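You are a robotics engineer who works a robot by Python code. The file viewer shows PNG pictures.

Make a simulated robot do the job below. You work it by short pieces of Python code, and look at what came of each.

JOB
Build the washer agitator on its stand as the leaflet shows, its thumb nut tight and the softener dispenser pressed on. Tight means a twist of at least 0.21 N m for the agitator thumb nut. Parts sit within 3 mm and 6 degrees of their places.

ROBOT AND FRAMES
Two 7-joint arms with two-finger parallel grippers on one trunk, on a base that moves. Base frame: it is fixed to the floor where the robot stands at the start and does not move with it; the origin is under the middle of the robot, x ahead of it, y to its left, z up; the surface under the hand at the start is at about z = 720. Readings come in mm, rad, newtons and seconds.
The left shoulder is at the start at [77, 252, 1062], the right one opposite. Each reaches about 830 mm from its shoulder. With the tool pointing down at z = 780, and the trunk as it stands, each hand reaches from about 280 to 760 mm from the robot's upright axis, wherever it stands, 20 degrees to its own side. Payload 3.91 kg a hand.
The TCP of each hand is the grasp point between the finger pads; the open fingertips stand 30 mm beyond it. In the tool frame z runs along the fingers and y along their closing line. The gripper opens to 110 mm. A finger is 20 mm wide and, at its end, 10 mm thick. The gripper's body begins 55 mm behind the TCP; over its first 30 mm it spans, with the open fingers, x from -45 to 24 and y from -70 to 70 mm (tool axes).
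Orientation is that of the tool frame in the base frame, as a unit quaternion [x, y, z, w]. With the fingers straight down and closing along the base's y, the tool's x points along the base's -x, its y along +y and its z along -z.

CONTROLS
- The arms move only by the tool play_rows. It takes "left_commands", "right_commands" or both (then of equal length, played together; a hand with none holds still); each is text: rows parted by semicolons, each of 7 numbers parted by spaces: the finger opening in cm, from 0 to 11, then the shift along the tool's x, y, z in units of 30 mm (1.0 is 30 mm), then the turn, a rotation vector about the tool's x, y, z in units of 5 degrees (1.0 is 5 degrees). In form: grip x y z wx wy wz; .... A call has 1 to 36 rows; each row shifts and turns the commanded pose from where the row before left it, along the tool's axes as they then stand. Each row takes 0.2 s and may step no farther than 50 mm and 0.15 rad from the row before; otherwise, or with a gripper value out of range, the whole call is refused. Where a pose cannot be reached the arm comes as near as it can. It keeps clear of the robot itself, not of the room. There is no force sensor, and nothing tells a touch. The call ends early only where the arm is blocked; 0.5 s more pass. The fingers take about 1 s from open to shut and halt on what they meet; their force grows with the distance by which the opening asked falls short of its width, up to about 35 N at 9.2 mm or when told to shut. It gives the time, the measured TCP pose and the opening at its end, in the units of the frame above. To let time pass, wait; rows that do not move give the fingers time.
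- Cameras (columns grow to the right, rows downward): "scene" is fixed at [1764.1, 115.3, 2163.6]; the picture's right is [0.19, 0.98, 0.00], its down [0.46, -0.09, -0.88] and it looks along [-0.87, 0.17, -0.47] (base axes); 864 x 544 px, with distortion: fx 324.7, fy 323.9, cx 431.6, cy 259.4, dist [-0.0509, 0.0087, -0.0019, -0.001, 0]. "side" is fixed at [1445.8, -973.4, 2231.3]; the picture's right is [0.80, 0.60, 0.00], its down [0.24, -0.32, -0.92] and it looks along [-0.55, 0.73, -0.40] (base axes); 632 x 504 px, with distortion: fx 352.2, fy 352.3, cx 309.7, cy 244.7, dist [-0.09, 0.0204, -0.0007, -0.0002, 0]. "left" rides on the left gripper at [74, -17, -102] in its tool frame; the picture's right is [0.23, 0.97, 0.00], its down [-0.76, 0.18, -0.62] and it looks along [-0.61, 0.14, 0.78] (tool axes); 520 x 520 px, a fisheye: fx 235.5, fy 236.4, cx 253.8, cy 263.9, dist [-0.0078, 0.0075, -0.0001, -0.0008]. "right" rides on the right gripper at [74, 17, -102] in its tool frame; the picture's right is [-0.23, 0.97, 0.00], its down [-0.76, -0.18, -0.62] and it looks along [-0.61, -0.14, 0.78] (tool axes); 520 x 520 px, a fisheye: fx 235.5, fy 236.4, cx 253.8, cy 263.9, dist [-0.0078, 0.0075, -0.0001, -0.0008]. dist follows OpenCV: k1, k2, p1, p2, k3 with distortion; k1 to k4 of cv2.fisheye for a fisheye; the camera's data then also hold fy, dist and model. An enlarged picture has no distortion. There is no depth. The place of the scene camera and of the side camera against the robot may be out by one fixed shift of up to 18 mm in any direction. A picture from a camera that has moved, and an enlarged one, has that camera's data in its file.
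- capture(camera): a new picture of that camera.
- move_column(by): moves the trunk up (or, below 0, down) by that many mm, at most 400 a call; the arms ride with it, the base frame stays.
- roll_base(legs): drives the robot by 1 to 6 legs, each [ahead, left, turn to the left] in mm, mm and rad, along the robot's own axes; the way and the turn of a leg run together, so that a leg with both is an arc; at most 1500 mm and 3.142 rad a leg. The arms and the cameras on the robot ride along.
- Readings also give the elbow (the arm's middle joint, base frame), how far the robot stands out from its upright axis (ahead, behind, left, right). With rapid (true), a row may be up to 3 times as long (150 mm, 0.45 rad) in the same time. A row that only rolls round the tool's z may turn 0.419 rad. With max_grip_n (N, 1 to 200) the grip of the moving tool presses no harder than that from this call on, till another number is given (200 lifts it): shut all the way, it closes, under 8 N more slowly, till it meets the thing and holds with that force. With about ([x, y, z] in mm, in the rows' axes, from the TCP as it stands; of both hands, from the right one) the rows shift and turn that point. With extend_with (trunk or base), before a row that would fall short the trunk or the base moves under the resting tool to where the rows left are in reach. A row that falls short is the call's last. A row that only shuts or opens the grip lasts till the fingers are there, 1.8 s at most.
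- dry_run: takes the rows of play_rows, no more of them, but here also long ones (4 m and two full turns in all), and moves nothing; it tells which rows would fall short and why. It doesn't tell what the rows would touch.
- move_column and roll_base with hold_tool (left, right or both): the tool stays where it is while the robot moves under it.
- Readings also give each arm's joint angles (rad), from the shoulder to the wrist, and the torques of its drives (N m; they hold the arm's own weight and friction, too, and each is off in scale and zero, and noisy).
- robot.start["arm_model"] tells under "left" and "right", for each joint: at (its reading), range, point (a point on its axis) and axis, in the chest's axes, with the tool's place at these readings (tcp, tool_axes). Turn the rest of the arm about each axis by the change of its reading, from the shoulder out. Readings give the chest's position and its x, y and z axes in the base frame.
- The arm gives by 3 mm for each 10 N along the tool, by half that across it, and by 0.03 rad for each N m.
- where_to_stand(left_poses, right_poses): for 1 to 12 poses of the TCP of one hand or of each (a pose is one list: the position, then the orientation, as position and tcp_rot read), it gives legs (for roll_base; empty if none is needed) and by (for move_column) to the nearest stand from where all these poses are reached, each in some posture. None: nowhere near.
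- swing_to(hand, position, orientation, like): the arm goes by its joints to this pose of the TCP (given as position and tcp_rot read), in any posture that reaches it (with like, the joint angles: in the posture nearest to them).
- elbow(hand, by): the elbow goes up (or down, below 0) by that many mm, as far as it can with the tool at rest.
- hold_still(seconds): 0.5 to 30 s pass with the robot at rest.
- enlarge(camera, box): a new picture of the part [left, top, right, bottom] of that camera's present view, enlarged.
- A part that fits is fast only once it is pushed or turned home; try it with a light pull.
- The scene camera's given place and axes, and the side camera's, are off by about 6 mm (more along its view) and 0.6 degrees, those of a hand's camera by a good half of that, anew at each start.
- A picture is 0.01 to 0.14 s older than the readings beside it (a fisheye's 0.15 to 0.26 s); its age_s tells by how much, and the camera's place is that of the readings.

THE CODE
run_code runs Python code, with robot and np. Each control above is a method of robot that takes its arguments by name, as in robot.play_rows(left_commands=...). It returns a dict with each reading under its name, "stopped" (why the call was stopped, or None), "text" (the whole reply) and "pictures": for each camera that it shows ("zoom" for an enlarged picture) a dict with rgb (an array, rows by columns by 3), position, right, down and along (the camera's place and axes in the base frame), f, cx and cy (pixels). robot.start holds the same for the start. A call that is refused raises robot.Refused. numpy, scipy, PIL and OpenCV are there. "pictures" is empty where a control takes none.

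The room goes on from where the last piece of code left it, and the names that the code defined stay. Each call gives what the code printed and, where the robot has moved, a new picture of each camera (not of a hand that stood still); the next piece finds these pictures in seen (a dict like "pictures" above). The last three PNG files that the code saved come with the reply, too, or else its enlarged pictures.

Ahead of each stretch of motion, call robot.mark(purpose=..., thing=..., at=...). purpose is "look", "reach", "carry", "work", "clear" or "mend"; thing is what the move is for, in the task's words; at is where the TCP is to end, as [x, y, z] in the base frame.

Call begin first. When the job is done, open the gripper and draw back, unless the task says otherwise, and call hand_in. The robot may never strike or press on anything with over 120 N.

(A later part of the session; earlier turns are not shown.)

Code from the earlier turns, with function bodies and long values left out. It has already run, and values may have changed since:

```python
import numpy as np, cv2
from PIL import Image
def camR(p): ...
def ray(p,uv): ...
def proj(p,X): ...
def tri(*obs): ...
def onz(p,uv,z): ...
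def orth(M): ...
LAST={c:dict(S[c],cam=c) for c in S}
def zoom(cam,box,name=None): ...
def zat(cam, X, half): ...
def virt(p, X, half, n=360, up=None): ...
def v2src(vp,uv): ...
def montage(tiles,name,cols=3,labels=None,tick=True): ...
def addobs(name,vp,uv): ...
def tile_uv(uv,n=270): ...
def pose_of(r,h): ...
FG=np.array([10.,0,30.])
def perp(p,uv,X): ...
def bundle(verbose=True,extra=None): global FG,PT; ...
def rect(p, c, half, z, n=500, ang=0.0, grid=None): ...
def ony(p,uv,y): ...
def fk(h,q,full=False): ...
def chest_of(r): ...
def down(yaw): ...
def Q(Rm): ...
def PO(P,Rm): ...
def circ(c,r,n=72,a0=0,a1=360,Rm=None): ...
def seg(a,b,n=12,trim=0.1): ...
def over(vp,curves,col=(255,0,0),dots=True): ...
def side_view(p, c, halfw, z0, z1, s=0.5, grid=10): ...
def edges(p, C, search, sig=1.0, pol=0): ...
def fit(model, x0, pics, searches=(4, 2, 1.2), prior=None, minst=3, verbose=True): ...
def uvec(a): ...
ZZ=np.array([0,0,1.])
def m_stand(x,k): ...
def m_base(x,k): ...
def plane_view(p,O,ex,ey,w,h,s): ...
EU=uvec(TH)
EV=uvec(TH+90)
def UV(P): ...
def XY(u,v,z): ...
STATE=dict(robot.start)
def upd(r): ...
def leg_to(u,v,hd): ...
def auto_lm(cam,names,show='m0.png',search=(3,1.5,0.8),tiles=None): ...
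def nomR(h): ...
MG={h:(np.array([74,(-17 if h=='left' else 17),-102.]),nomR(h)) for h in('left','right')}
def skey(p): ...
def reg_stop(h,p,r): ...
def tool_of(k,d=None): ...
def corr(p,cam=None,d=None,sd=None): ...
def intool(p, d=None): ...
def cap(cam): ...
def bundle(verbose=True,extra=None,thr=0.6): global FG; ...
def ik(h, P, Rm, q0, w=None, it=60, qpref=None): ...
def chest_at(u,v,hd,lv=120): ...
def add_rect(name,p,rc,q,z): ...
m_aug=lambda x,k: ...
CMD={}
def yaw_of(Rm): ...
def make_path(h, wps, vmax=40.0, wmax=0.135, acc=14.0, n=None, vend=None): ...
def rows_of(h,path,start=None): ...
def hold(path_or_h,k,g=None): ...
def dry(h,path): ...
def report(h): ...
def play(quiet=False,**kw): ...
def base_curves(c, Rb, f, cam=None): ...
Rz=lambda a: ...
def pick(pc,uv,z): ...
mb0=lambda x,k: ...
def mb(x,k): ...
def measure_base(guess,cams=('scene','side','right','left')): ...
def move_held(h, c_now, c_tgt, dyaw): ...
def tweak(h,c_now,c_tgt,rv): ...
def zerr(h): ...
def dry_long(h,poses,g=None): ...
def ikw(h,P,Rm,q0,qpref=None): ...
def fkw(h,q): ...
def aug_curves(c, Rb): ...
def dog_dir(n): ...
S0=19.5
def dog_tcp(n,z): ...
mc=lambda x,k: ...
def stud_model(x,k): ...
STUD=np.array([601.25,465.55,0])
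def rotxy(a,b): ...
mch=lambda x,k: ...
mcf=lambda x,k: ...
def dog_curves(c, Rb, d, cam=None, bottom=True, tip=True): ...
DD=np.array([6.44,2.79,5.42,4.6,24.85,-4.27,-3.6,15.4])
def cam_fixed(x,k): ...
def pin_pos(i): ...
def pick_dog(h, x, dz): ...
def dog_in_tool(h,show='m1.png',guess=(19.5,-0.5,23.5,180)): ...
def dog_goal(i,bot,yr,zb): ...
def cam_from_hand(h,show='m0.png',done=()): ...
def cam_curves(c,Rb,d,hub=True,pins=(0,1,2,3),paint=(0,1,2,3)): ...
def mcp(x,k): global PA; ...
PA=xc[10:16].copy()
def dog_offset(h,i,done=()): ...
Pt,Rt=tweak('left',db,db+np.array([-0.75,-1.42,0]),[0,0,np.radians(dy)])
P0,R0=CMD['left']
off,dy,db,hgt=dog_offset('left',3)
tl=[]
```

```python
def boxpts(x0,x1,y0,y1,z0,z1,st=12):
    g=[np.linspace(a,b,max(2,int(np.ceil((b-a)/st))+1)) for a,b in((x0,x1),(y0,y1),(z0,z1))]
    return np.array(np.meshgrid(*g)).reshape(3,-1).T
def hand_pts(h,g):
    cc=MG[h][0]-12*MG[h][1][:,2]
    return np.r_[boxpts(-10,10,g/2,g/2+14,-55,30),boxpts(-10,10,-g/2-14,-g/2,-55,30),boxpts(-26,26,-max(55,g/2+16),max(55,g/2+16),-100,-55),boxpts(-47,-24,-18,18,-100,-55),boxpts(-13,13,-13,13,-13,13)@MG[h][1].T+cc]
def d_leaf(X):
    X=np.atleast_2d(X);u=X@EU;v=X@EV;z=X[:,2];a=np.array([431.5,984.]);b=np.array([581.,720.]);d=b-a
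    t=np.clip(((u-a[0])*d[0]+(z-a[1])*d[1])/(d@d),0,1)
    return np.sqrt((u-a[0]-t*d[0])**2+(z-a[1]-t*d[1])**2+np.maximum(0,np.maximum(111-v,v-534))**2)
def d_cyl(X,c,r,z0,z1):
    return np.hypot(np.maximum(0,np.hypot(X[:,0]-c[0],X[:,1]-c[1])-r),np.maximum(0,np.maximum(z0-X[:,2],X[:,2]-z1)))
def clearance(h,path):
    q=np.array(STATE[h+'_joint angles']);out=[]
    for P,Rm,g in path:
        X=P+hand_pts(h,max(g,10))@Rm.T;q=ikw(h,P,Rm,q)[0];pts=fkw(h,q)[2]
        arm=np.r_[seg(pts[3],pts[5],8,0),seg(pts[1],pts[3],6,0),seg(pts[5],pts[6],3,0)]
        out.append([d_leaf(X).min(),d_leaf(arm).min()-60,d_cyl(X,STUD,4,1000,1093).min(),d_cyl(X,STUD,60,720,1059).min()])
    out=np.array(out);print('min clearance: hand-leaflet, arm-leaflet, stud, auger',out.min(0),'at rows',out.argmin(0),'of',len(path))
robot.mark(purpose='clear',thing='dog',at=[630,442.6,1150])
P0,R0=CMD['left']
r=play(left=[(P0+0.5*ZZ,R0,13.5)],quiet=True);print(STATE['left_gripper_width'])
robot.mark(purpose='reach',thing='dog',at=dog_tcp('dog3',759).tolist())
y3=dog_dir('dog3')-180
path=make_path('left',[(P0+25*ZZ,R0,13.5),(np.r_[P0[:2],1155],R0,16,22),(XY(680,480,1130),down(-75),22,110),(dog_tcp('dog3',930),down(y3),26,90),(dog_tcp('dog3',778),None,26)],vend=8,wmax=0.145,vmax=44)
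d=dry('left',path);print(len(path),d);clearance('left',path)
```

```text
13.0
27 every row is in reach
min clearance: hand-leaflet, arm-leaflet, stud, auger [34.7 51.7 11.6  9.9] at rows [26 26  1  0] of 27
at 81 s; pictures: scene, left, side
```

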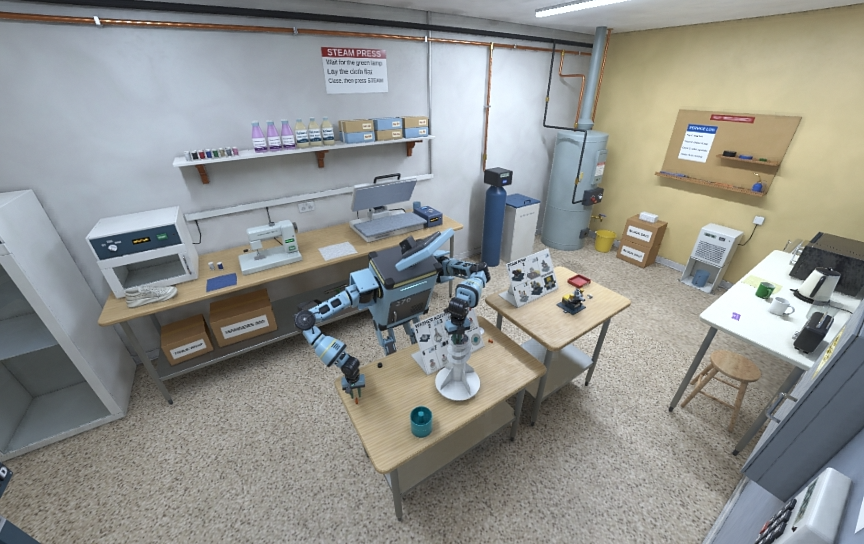

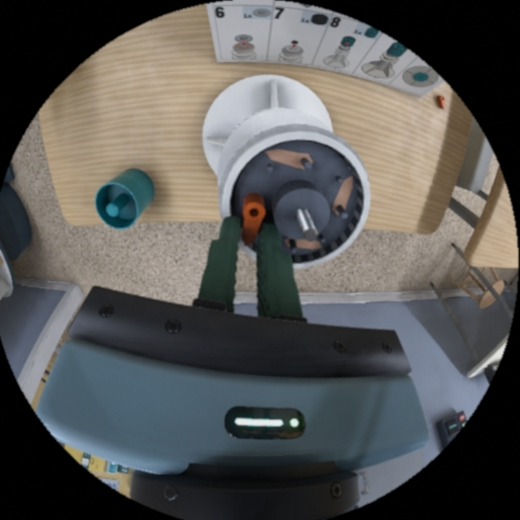

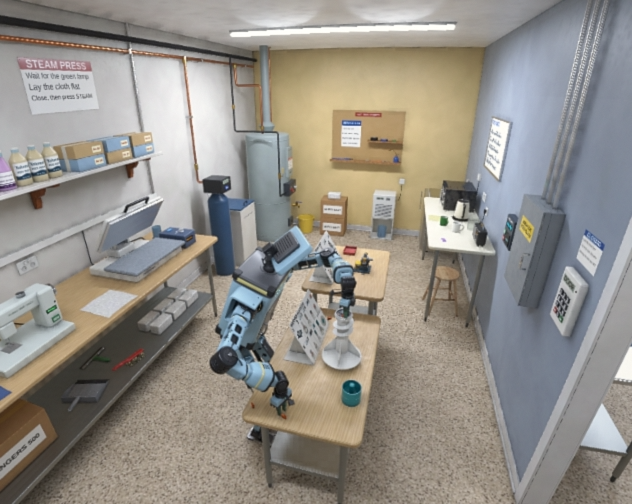

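```python
xk,p=cam_from_hand('left',show=None,done=(3,));t_,b_,y_=dog_in_tool('left',show='m2.png')
Pe,Re=tool_of(skey(LAST['left']));print('dog yaw vs mark',yaw_of(Re)+y_-(xk[3]+270+PA[0]-360))
r=play(left=path)
cap('right');dzr=zat('right',PT['dog2']+9*uvec(dog_dir('dog2'))-5*ZZ,24)
def dog_on_table(h,n):
    p=zat(h,PT[n]+9*uvec(dog_dir(n))-5*ZZ,24);o=corr(p)['position']
    x=fit(lambda x,k:dog_curves(np.array([x[0],x[1],x[3]]),Rz(x[2]),DD,o),np.r_[PT[n][:2],dog_dir(n),735.3],[p],searches=(2,1.2,0.6,0.3),minst=1.0,prior=lambda x:[(x[3]-735.3)*0.3])
    Pe,Re=tool_of(skey(p));it=Re.T@(np.r_[x[:2],x[3]]-Pe);print(n,'in tool',it,x[2]-yaw_of(Re),'cmd z',CMD[h][0][2],'read z',Pe[2])
    Image.fromarray(over(virt(p,PT[n]+6*uvec(dog_dir(n))-3*ZZ,22,n=520),dog_curves(np.r_[x[:2],x[3]],Rz(x[2]),DD,o),col=(0,255,0))).save('m2.png')
    return x,it
x,it=dog_on_table('right','dog2')
robot.mark(purpose='reach',thing='dog',at=dog_tcp('dog2',759).tolist())
G,Rg=pick_dog('right',x,float(np.clip(it[2]-23.6,18.0,19.8)))
top,bot,yr=dog_in_tool('right')
```

```text
fit [600.83, 464.64, 1050.93, 21.34, 0.03, 0.3] [(210, 0.09)]
fit [611.05, 437.81, 1067.54, 11.16, 0.06, 0.06] [(119, 0.04)]
hole top in tool [19.04, -1.36, 22.83] bottom [18.99, -1.33, 38.53] yaw rel 0.65
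dog yaw vs mark -0.021880528531305288
left t 86.6 pos [318.7 767.8 777.4] uv [579.1 596.3 777.4] yaw -134.4 err [ 0.   0.7 -0.6] rot err mrad [-0.1  2.5  3.9] w 24.9
   q [1.681, 1.323, -1.979, 1.908, 1.25, -0.979, -2.026] elbow uv [ 369.8  734.  1146.2] tau [10.21, 3.52, 5.91, 1.73, -0.18, 0.02, 0.08] chest [170.0, 247.4, 1193.0]
fit [608.61, -72.38, -180.02, 736.8] [(120, 0.03)]
dog2 in tool [20.9 -0.2 41.2] -0.31279291718900026 cmd z 778.0 read z 778.0136130034598
right t 88.2 pos [588.8 -72.3 759.9] uv [ 520.7 -284.2  759.9] yaw 179.8 err [-2.1 -0.5 -0.1] rot err mrad [-1.8 -3.9  2.7] w 8.3
   q [1.501, 1.461, -1.909, 1.995, -2.012, 0.902, 1.082] elbow uv [ 323.7 -411.5 1149.6] tau [7.83, 7.05, 5.73, 1.23, 0.01, -0.16, -0.02] chest [171.1, 247.2, 1194.6]
fit [608.54, -71.79, 736.0, 179.84, 1.24, -0.06] [(110, 0.04)]
hole top in tool [19.64, -0.65, 23.95] bottom [19.57, -0.48, 39.65] yaw rel 0.08
at 88 s; pictures: scene, right, left, side, m2.png, m1.png
```

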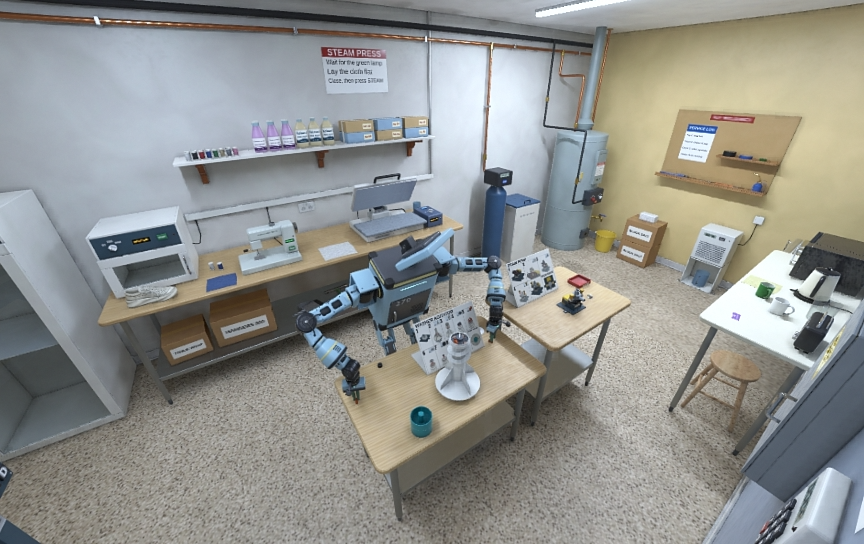

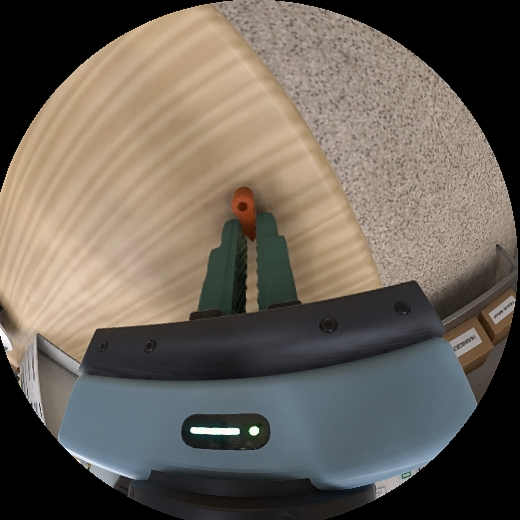

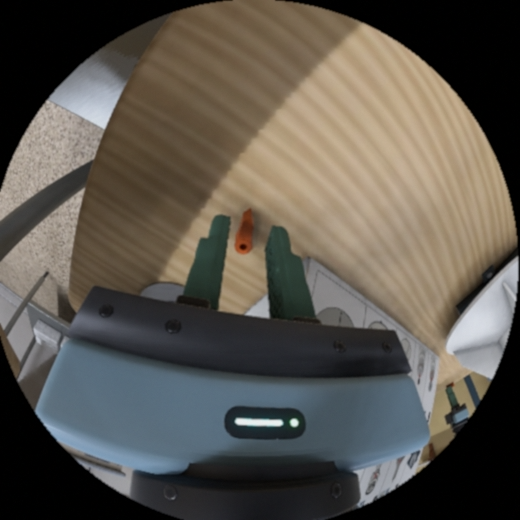

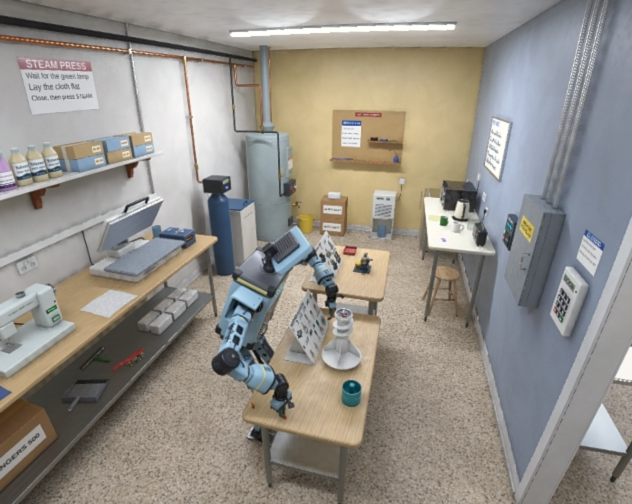

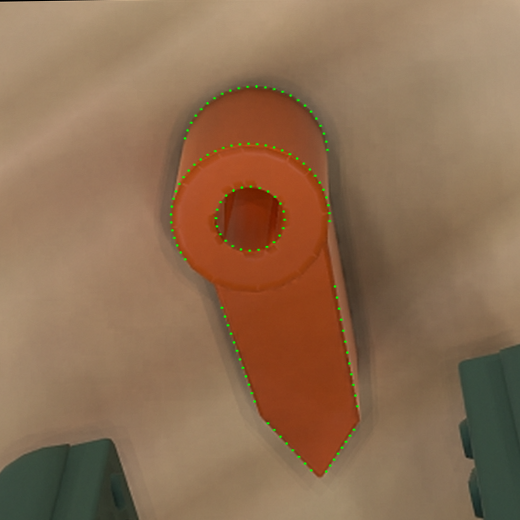

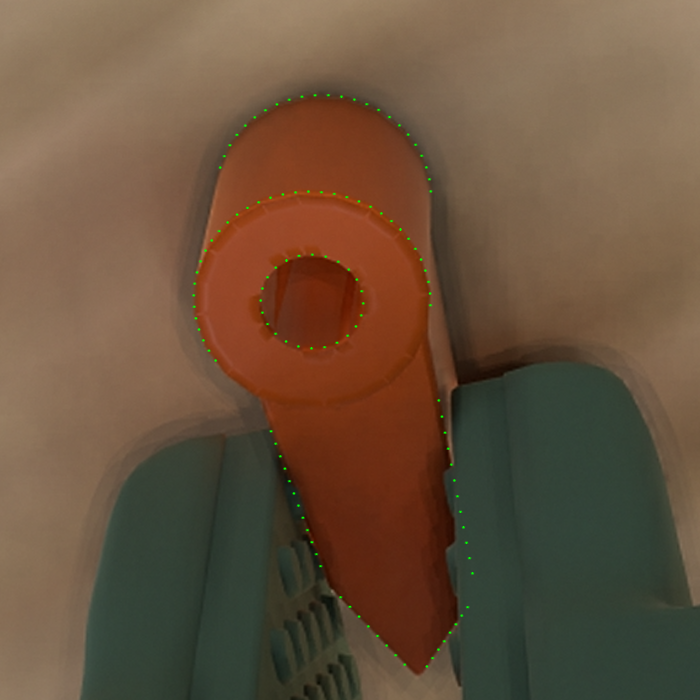

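```python
CY=21.4
def dog_goal(i,bot,yr,zb):
    Rg=down(CY+90*i+PA[0]-yr);return np.r_[pin_pos(i)[:2],zb]-Rg@bot,Rg
Pg,Rg=dog_goal(2,bot,yr,1066.5)
robot.mark(purpose='carry',thing='dog',at=(Pg-15.5*ZZ).tolist())
P0,R0=CMD['right']
path=make_path('right',[(P0+170*ZZ,down(-170),0,110),(XY(640,0,1150),down(-110),0,110),(np.r_[Pg[:2],1150],Rg,0,22),(Pg,Rg,0)],vend=4,wmax=0.145,vmax=44)
d=dry('right',path);print(len(path),d);clearance('right',path)
if d.startswith('every'): r=play(right=path)
off,dy,db,hgt=dog_offset('right',2,done=(3,))
xk,p=cam_from_hand('right',show='m1.png',done=(3,))
```

```text
25 every row is in reach
min clearance: hand-leaflet, arm-leaflet, stud, auger [244.2 241.7  13.1  17.1] at rows [12 24 22 24] of 25
right t 93.5 pos [ 577.8  436.3 1105.5] uv [ 697.9  192.7 1105.5] yaw -78.9 err [-0.6  0.2 -0.7] rot err mrad [ 1.6  0.4 -1.8] w 8.3
   q [2.124, 0.122, -1.466, 1.436, -1.412, 1.716, -0.051] elbow uv [ 597.2  -96.2 1248.6] tau [19.09, 2.91, 8.2, -1.51, -0.02, -0.16, -0.02] chest [172.1, 246.9, 1192.5]
fit [573.36, 455.33, 1081.4, -78.83, 0.53, 0.18] [(109, 0.06)]
hole top in tool [19.51, -0.71, 24.12] bottom [19.51, -0.62, 39.82] yaw rel 0.11
fit [601.33, 466.02, 1048.92, 21.22, -0.01, -0.02] [(233, 0.07)]
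pin top - dog bottom [0.88, 0.15, -5.78] yaw to go -0.11 height over plate 16.78
fit [601.33, 466.02, 1048.93, 21.22, -0.01, -0.01] [(232, 0.07)]
at 94 s; pictures: scene, right, side, m0.png, m1.png
```

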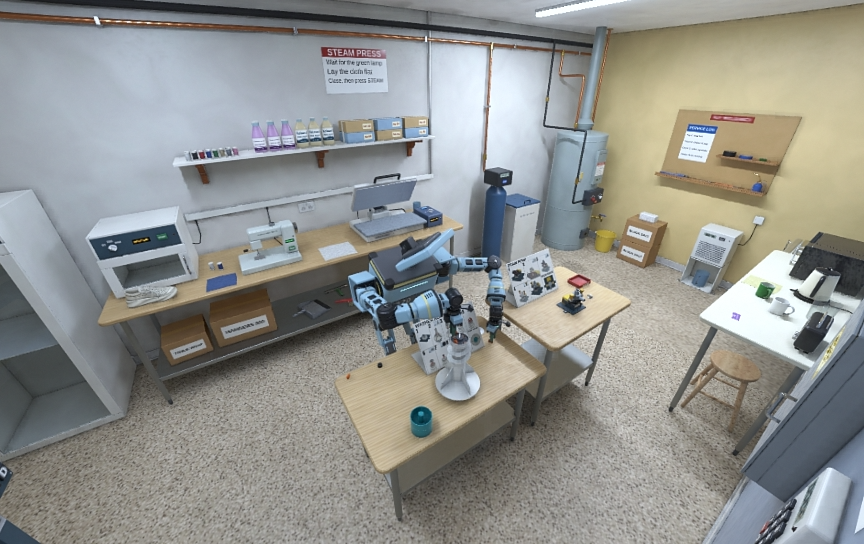

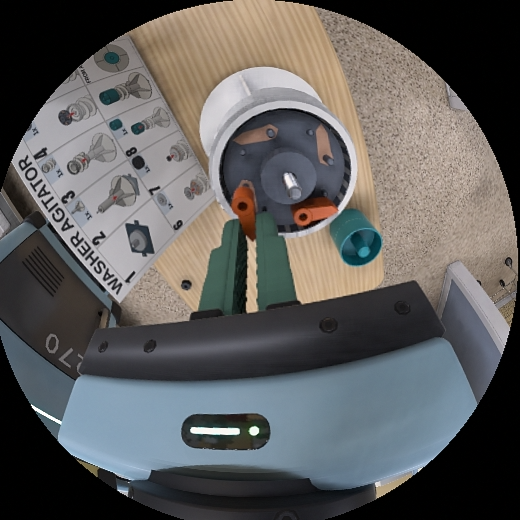

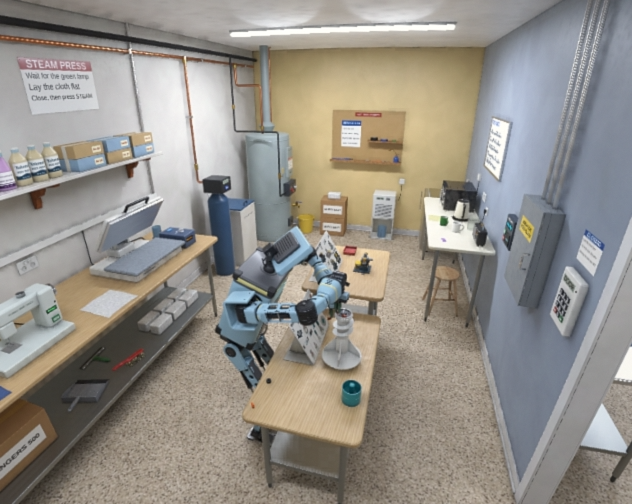

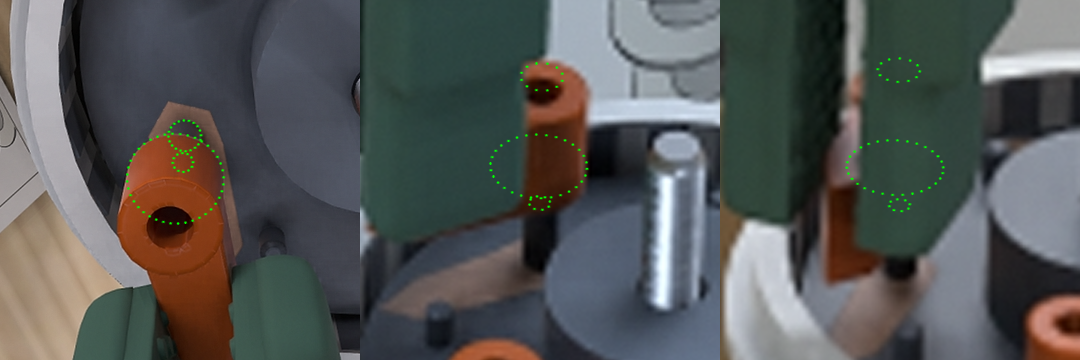

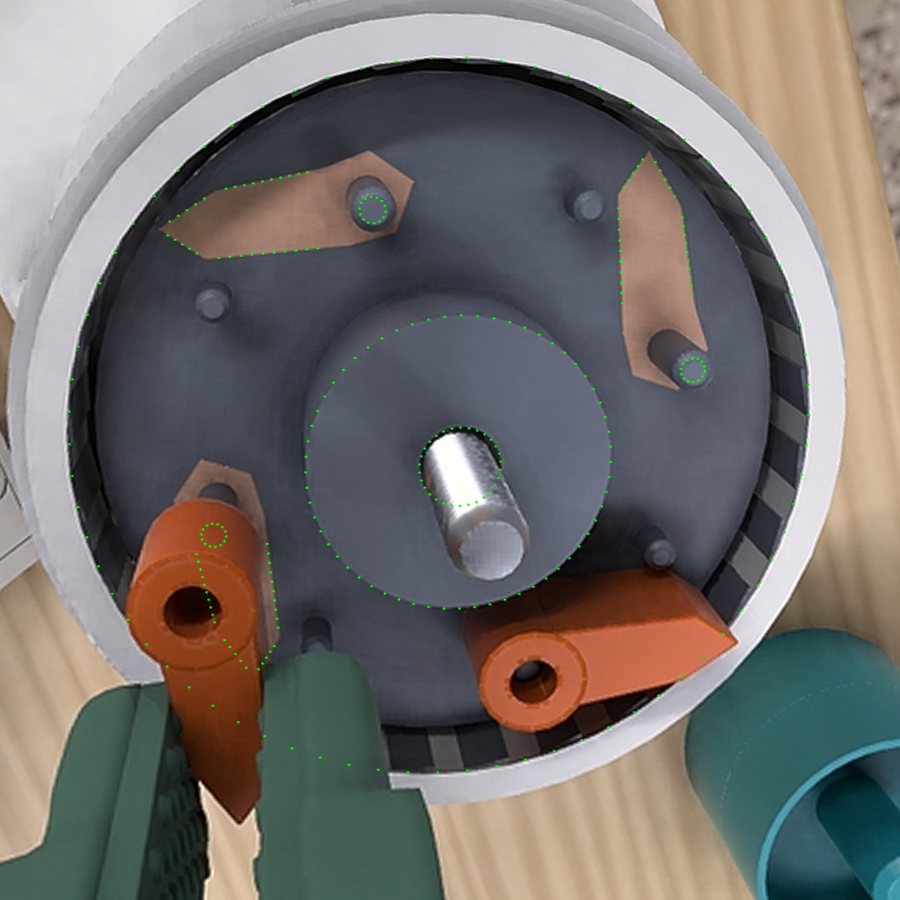

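```python
X=pin_pos(2)+15*ZZ
ps=zat('scene',X,50);pd=zat('side',X,50)
a=side_view(ps,pin_pos(2),22,1040,1095,s=0.08,grid=5);b=side_view(pd,pin_pos(2),22,1040,1095,s=0.08,grid=5)
montage([a,b],'m0.png',cols=2)
print(corr(ps)['position'],corr(pd)['position'],pin_pos(2))
```

```text
[1772.6  107.4 2153.6] [1453.8 -975.7 2224.9] [ 574.1  455.2 1050.7]
at 94 s; pictures: m0.png
```

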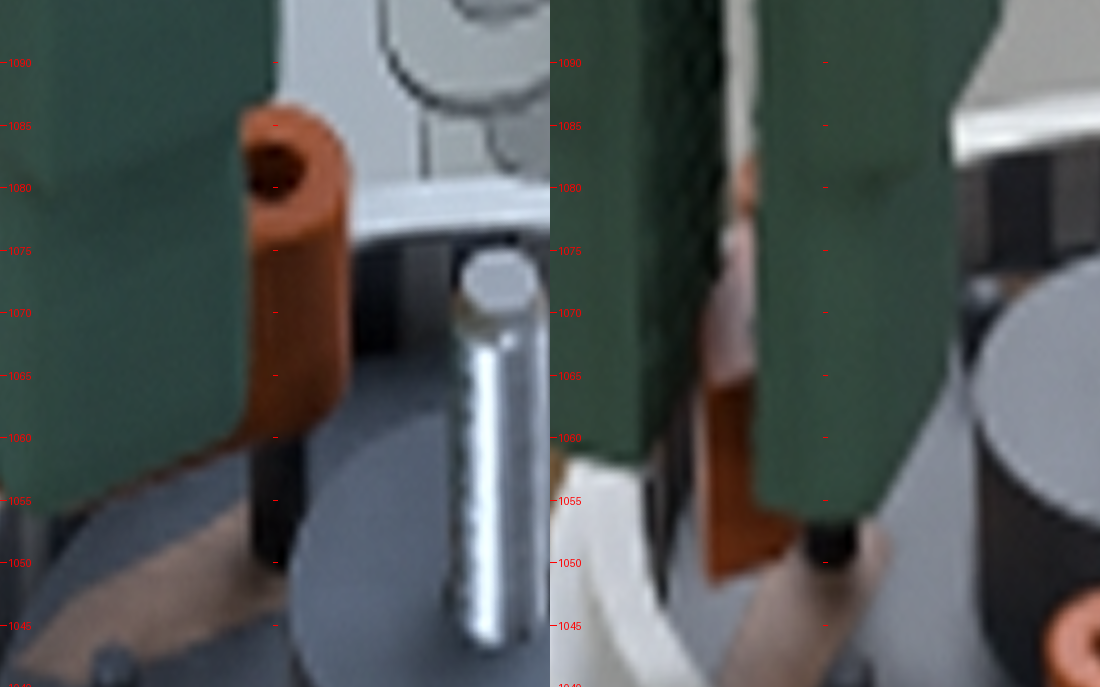

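```python
Pt,Rt=tweak('right',db,db+np.array([0.95,0.5,0]),[0,0,np.radians(dy)])
r=play(right=make_path('right',[(Pt-1*ZZ,Rt,0,1.0),(Pt-8*ZZ,Rt,0)],vmax=2.5,acc=2))
off,dy,db,hgt=dog_offset('right',2,done=(3,))
def fixed_views(i,name='m1.png'):
    X=pin_pos(i)+15*ZZ
    montage([side_view(zat(c,X,50),pin_pos(i),22,1040,1090,s=0.1,grid=5) for c in('scene','side')],name,cols=2)
fixed_views(2)
```

```text
right t 94.8 pos [ 578.6  437.1 1097.8] uv [ 698.9  193.1 1097.8] yaw -79.0 err [-0.7  0.5 -0.3] rot err mrad [ 1.9 -0.2 -1. ] w 8.3
   q [2.11, 0.122, -1.475, 1.438, -1.424, 1.703, -0.052] elbow uv [ 598.8  -92.7 1239.5] tau [18.66, 2.6, 7.95, -1.73, -0.04, -0.26, 0.03] chest [172.0, 246.8, 1192.5]
fit [574.19, 456.25, 1073.98, -78.85, 1.07, 0.21] [(105, 0.05)]
hole top in tool [19.63, -0.68, 23.89] bottom [19.64, -0.52, 39.59] yaw rel 0.15
fit [600.88, 465.92, 1050.42, 21.29, -0.02, 0.0] [(216, 0.07)]
pin top - dog bottom [-0.47, -0.92, 3.14] yaw to go -0.01 height over plate 7.87
at 95 s; pictures: scene, right, side, m0.png, m1.png
```

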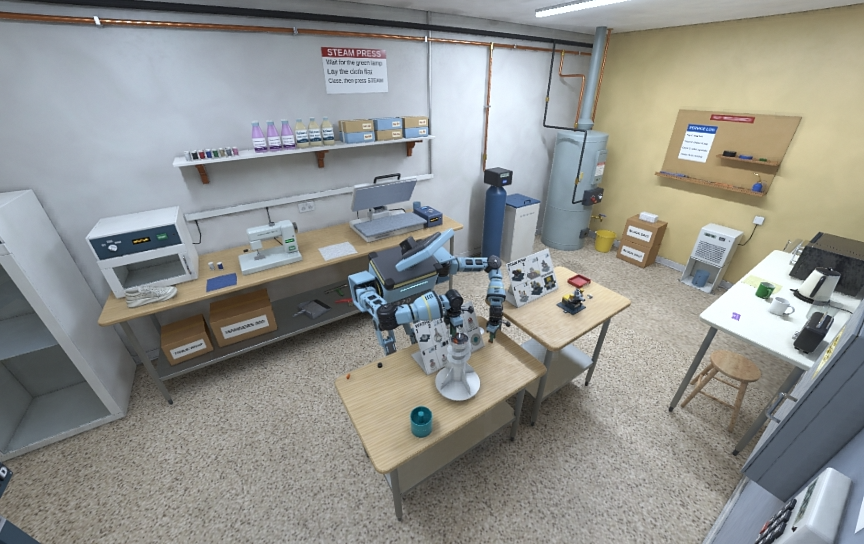

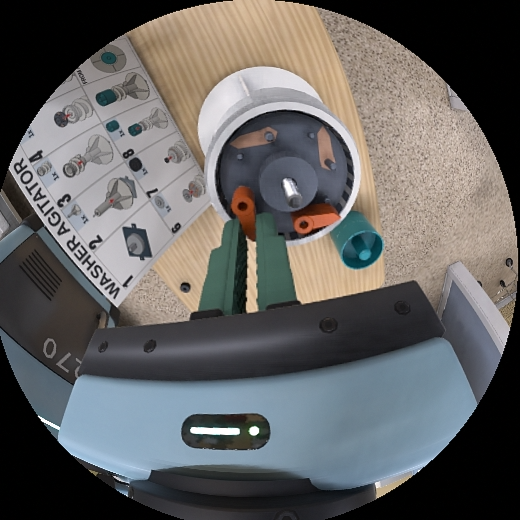

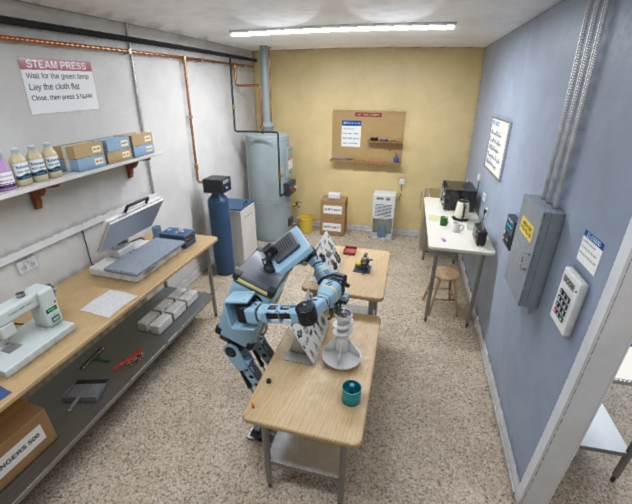

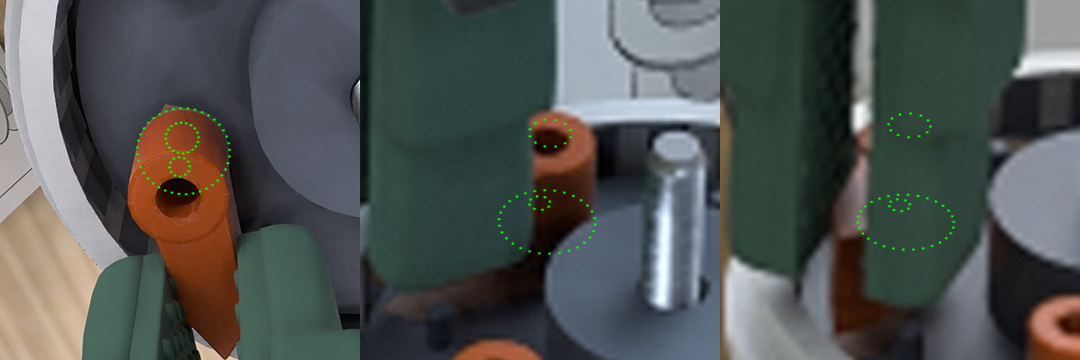

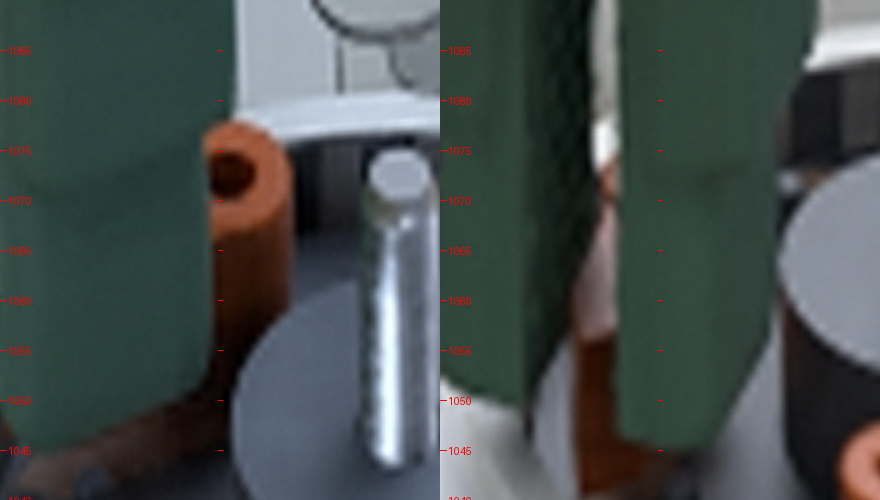

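```python
P0,R0=CMD['right']
r=play(right=make_path('right',[(P0+np.array([-0.25,-0.5,-6.2]),R0,0)],vmax=2.5,acc=2))
off,dy,db,hgt=dog_offset('right',2,done=(3,));fixed_views(2)
if abs(dy)<2 and hgt<2.5:
    robot.mark(purpose='clear',thing='dog',at=[578.6,436.6,1150])
    P0,R0=CMD['right'];r=play(right=[(P0+0.4*ZZ,R0,13.8)],quiet=True)
    xk,p=cam_from_hand('right',show='m2.png',done=(2,3));t_,b_,y_=dog_in_tool('right',show=None)
    Pe,Re=tool_of(skey(LAST['right']));print('dog yaw vs mark',yaw_of(Re)+y_-(xk[3]+180+PA[0]-360),STATE['right_gripper_width'])
```

```text
right t 95.8 pos [ 579.1  436.7 1092.4] uv [ 699.3  192.7 1092.4] yaw -79.0 err [0.1 0.7 0.5] rot err mrad [ 2.9  0.4 -0.5] w 8.3
   q [2.101, 0.126, -1.48, 1.449, -1.431, 1.695, -0.049] elbow uv [ 596.8  -98.5 1236.9] tau [18.27, 1.38, 7.13, -1.91, -0.07, -0.08, -0.08] chest [172.0, 246.8, 1192.5]
fit [574.64, 455.82, 1068.32, -78.78, 0.74, 0.21] [(109, 0.04)]
hole top in tool [19.5, -0.73, 24.17] bottom [19.49, -0.62, 39.87] yaw rel 0.18
fit [601.55, 466.34, 1051.4, 21.38, -0.03, 0.01] [(214, 0.08)]
pin top - dog bottom [-0.18, -0.09, 9.79] yaw to go 0.0 height over plate 1.21
fit [601.47, 466.19, 1051.5, 21.39, -0.02, 0.0] [(208, 0.07)]
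fit [574.72, 455.93, 1068.45, -78.79, 0.11, 0.4] [(121, 0.06)]
hole top in tool [19.42, -0.55, 23.94] bottom [19.44, -0.54, 39.64] yaw rel 0.17
dog yaw vs mark -0.02789079387596871 14.3
at 97 s; pictures: scene, right, side, m0.png, m1.png, m2.png
```

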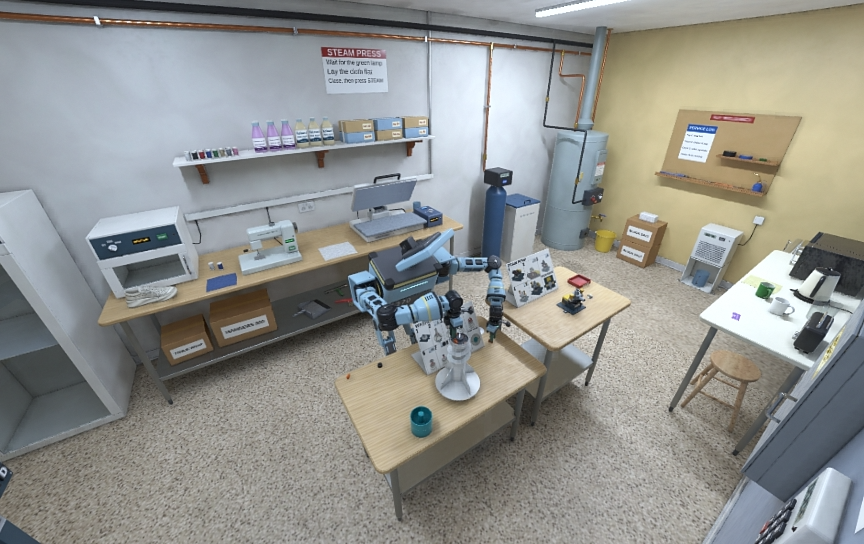

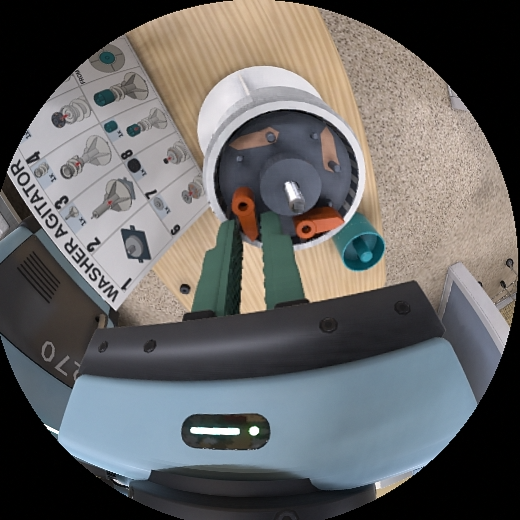

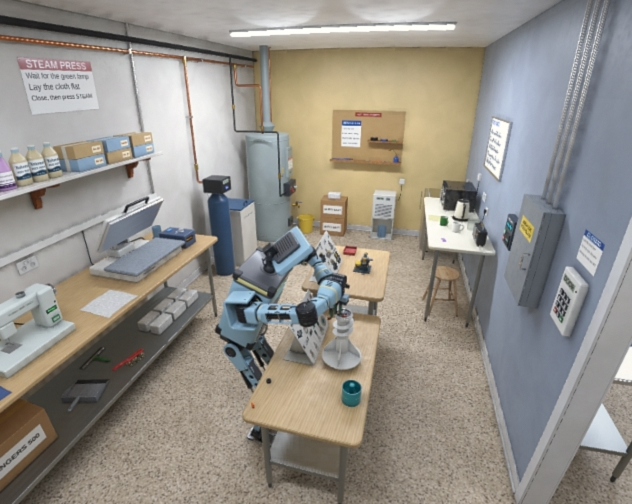

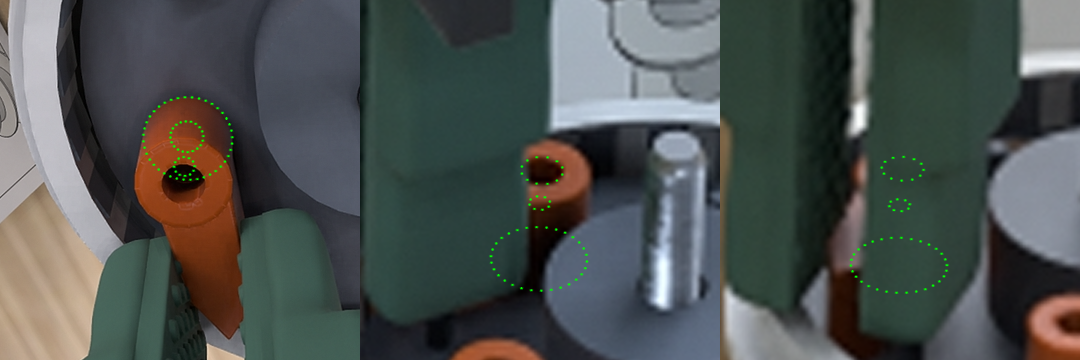

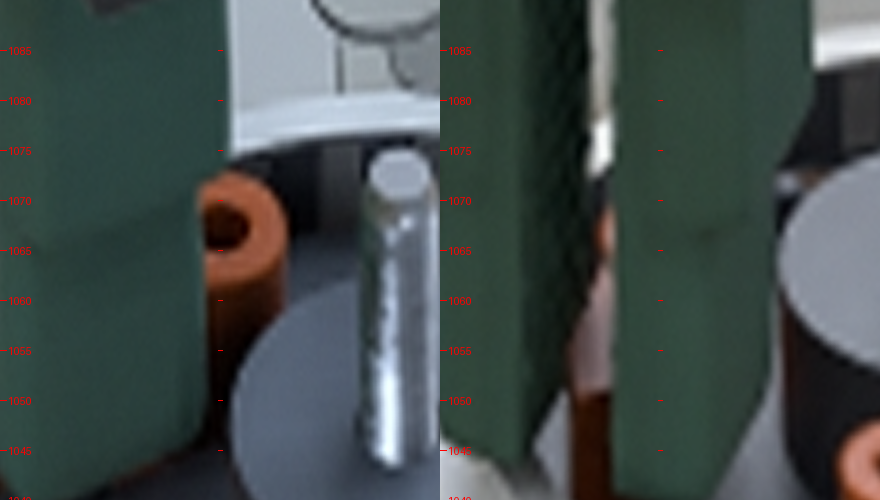

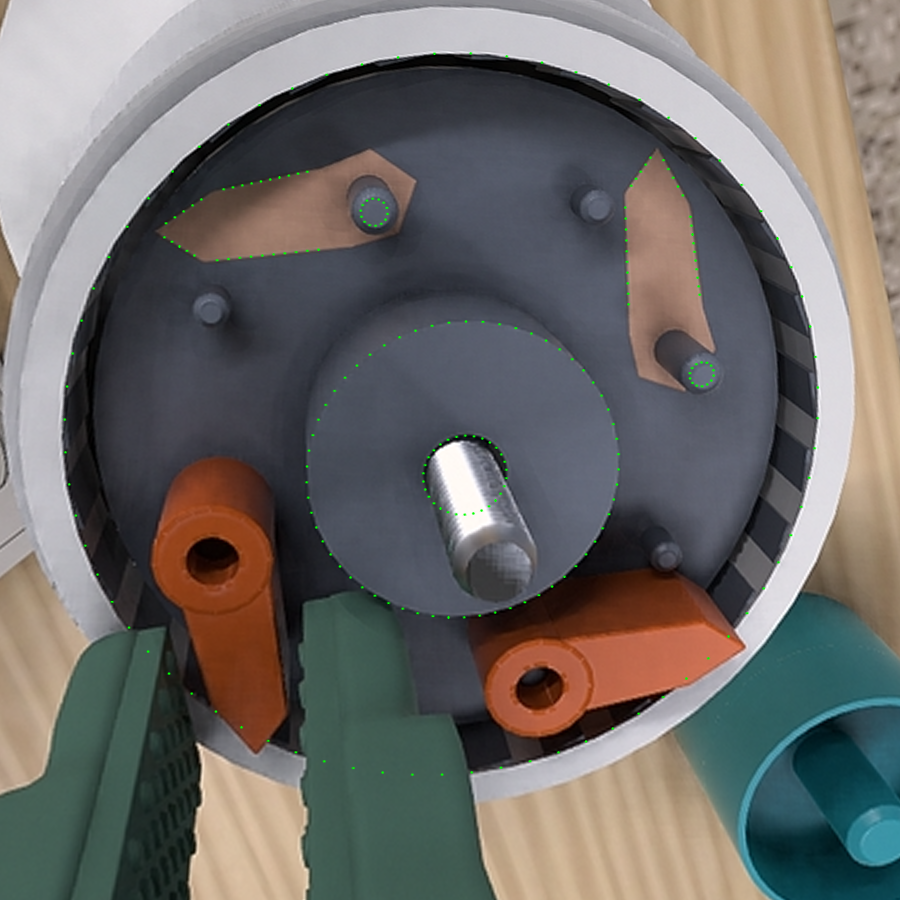

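```python
P0,R0=CMD['right']
robot.mark(purpose='reach',thing='dog',at=dog_tcp('dog1',759).tolist())
path=make_path('right',[(P0+25*ZZ,R0,13.8),(np.r_[P0[:2],1155],R0,16,22),(XY(590,-50,1130),down(-135),22,120),(dog_tcp('dog1',900),down(dog_dir('dog1')-2),26,90),(dog_tcp('dog1',778),down(dog_dir('dog1')),26)],vend=8,wmax=0.145,vmax=44)
d=dry('right',path);print(len(path),d);clearance('right',path)
if d.startswith('every'): r=play(right=path)
cap('left')
def dog_curves_rev(c,Rb,d,o,near=True):
    f=lambda s,n,z=0:c+Rb@np.array([s,n,z])
    return [circ(c,d[0],36,75,290,Rm=Rb),circ(c,d[1],24,Rm=Rb),seg(f(6,d[2]),f(20,d[3]),12),seg(f(6,d[5]),f(17.3,d[6]),12),seg(f(20,d[3]),f(d[4],0),8,0.15),seg(f(17.3,d[6]),f(d[4],0),8,0.15),
            seg(f(20,d[3],-15.7),f(d[4],0,-15.7),8,0.15),seg(f(17.3,d[6],-15.7),f(d[4],0,-15.7),8,0.15)]
n='dog3';p=zat('left',PT[n]+12*uvec(dog_dir(n))-5*ZZ,26);o=corr(p)['position']
x3=fit(lambda x,k:dog_curves_rev(np.array([x[0],x[1],x[3]]),Rz(x[2]),DD,o),np.r_[PT[n][:2],dog_dir(n),735.3],[p],searches=(2,1.2,0.6,0.3),minst=1.0,prior=lambda x:[(x[3]-735.3)*0.3])
Pe,Re=tool_of(skey(p));print(n,'in tool',Re.T@(np.r_[x3[:2],x3[3]]-Pe),x3[2]-yaw_of(Re),'cmd z',CMD['left'][0][2],'read z',Pe[2])
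Image.fromarray(over(virt(p,PT[n]+12*uvec(dog_dir(n))-5*ZZ,24,n=700),dog_curves_rev(np.r_[x3[:2],x3[3]],Rz(x3[2]),DD,o),col=(0,255,0))).save('m0.png')
cap('scene');cap('side');tl=[];Pe,Re=CMD['left'];hw=13
fpts=[Pe+Re@np.array([sx*FG[0],s*(hw+FG[1]),FG[2]]) for s in(-1,1) for sx in(-1,1)]
for c in('scene','side'): tl.append(over(virt(zat(c,Pe-35*ZZ,45),Pe-35*ZZ,35,n=450),[fpts,circ(PT[n],2.8,12)]))
montage(tl,'m1.png',cols=2)
```

```text
24 right hand would fall short: row 13, 14, 15, 16, 17, 18, 19 (row 13: joint 4 at its end (1 is at the shoulder); short by 28.0 mm and 0.087 rad; another posture of the arm reaches the last pose; with extend_with the robot looks for a place from which the rows are in reach)
min clearance: hand-leaflet, arm-leaflet, stud, auger [211.7 242.8  12.   11.3] at rows [9 0 1 0] of 24
fit [305.47, 754.8, 45.64, 736.62] [(109, 0.05)]
dog3 in tool [-18.5  -0.3  41.2] 180.0180292928268 cmd z 778.0 read z 777.8285402394959
at 97 s; pictures: scene, side, m0.png, m1.png
```

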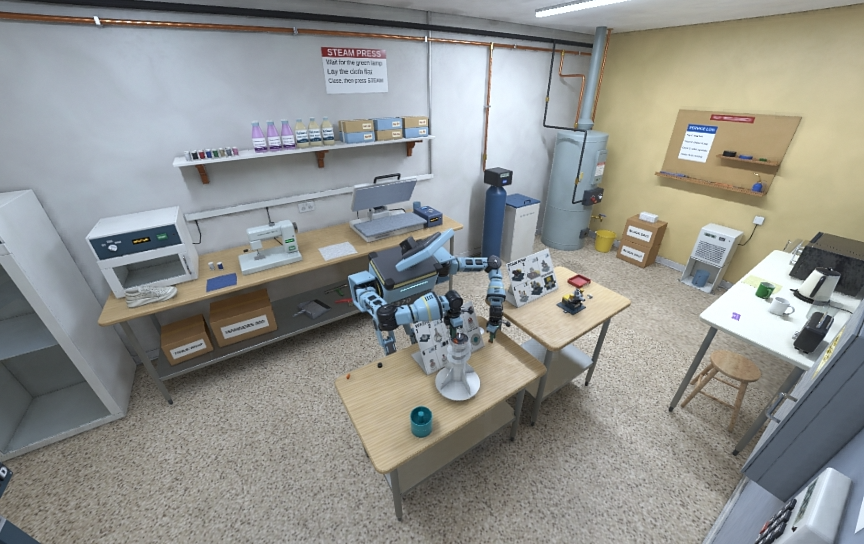

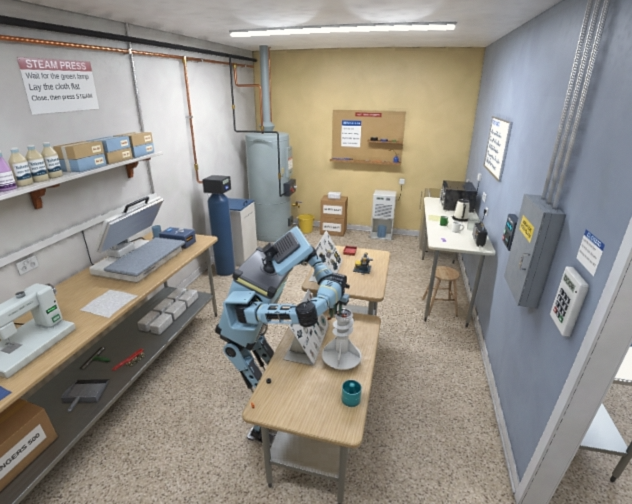

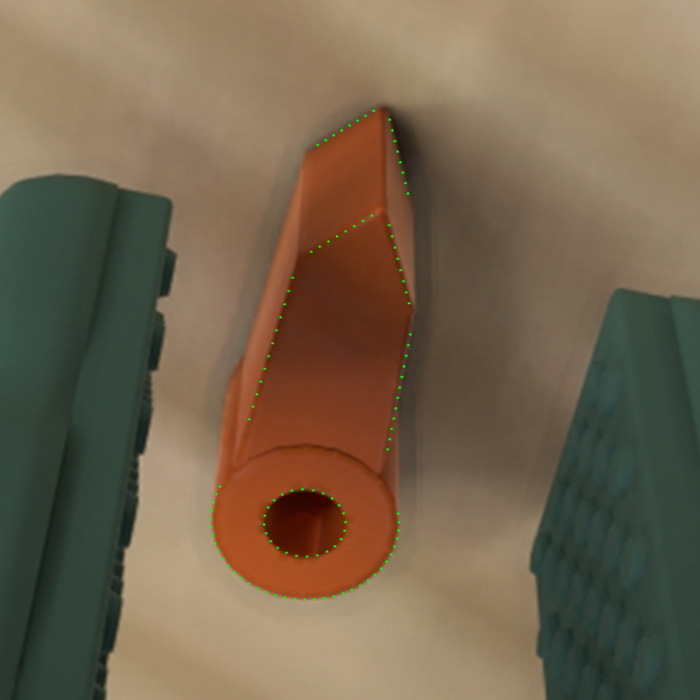

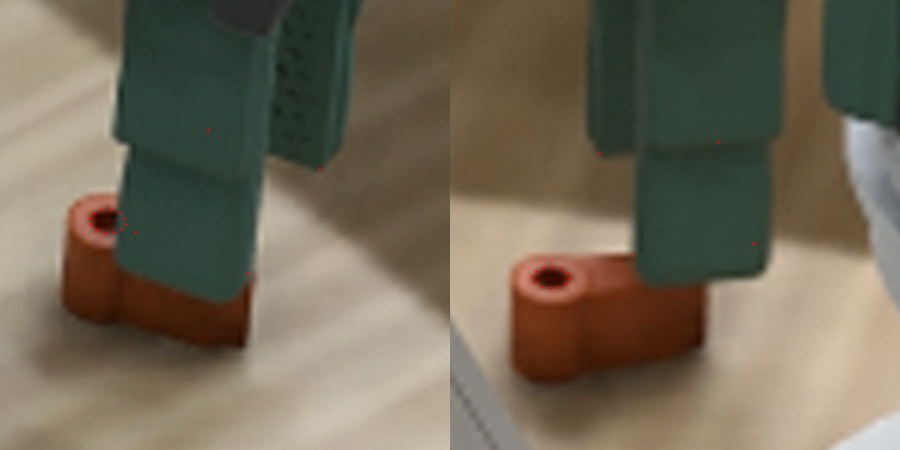

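```python
DD=DD*1.009;DD[7]=15.55
P0,R0=CMD['right'];yd=dog_dir('dog1')
path=make_path('right',[(P0+25*ZZ,R0,13.8),(np.r_[P0[:2],1155],R0,16,22),(XY(620,-90,1110),down(-130),22,120),(XY(450,-285,870),down(-192),26,90),(dog_tcp('dog1',800),down(yd),26,18),(dog_tcp('dog1',778),down(yd),26)],vend=8,wmax=0.145,vmax=44)
d=dry('right',path);print(len(path),d)
if d.startswith('every'):
    r=play(right=path)
    cap('left');n='dog3';p=zat('left',PT[n]+12*uvec(dog_dir(n))-5*ZZ,26);o=corr(p)['position']
    x3=fit(lambda x,k:dog_curves_rev(np.array([x[0],x[1],x[3]]),Rz(x[2]),DD,o),np.r_[PT[n][:2],dog_dir(n),735.3],[p],searches=(2,1.2,0.6,0.3),minst=1.0,prior=lambda x:[(x[3]-735.3)*0.3])
    robot.mark(purpose='reach',thing='dog',at=dog_tcp('dog3',759).tolist())
    Pe,Re=tool_of(skey(p));P0,R0=CMD['left'];a=x3[2]-0.4
    T_=np.r_[x3[:2],0]+S0*uvec(a)+0.5*uvec(a+90);G=P0+np.r_[(T_-Pe)[:2],-18.6];Rg=Rz(a+180-yaw_of(Re))@R0;print(G-P0)
    path=make_path('left',[(G,Rg,17)],vmax=8,acc=5,vend=3);path+=hold(path,1,0)
    r=play(left=path)
    Pe,Re=tool_of(skey(LAST['left']));X=Pe+Re@np.array([-8,0,29]);p=zat('left',X,24)
    top0=Pe+Re@np.array([-S0,0.5,24.2])
    Image.fromarray(over(virt(p,X,22,n=800),dog_curves_rev(top0,Rz(yaw_of(Re)+180.4),DD,None),col=(0,255,0))).save('m0.png')
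```

```text
24 every row is in reach
right t 101.7 pos [ 415.6 -113.   778.5] uv [ 344.7 -258.2  778.5] yaw 154.0 err [-0.4  0.6  0.5] rot err mrad [ 2.4 -0.4  2.1] w 25.1
   q [1.513, 1.834, -2.272, 2.398, -2.505, 0.813, 1.744] elbow uv [ 202.1 -415.6 1194.6] tau [1.32, 7.13, 2.75, 2.73, 0.08, 0.07, -0.1] chest [171.0, 247.7, 1193.9]
fit [305.64, 754.53, 45.7, 736.26] [(108, 0.06)]
[  0.4   0.9 -18.6]
left t 103.4 pos [319.1 768.3 759.4] uv [579.8 596.7 759.4] yaw -134.9 err [ 0.1  0.4 -0. ] rot err mrad [0.2 1.2 0.9] w 7.9
   q [1.688, 1.283, -2.042, 1.862, 1.243, -0.922, -2.023] elbow uv [ 381.7  731.3 1141.6] tau [10.05, 3.64, 5.68, 1.6, -0.1, 0.02, 0.0] chest [171.0, 247.6, 1193.9]
at 103 s; pictures: scene, right, left, side, m0.png
```

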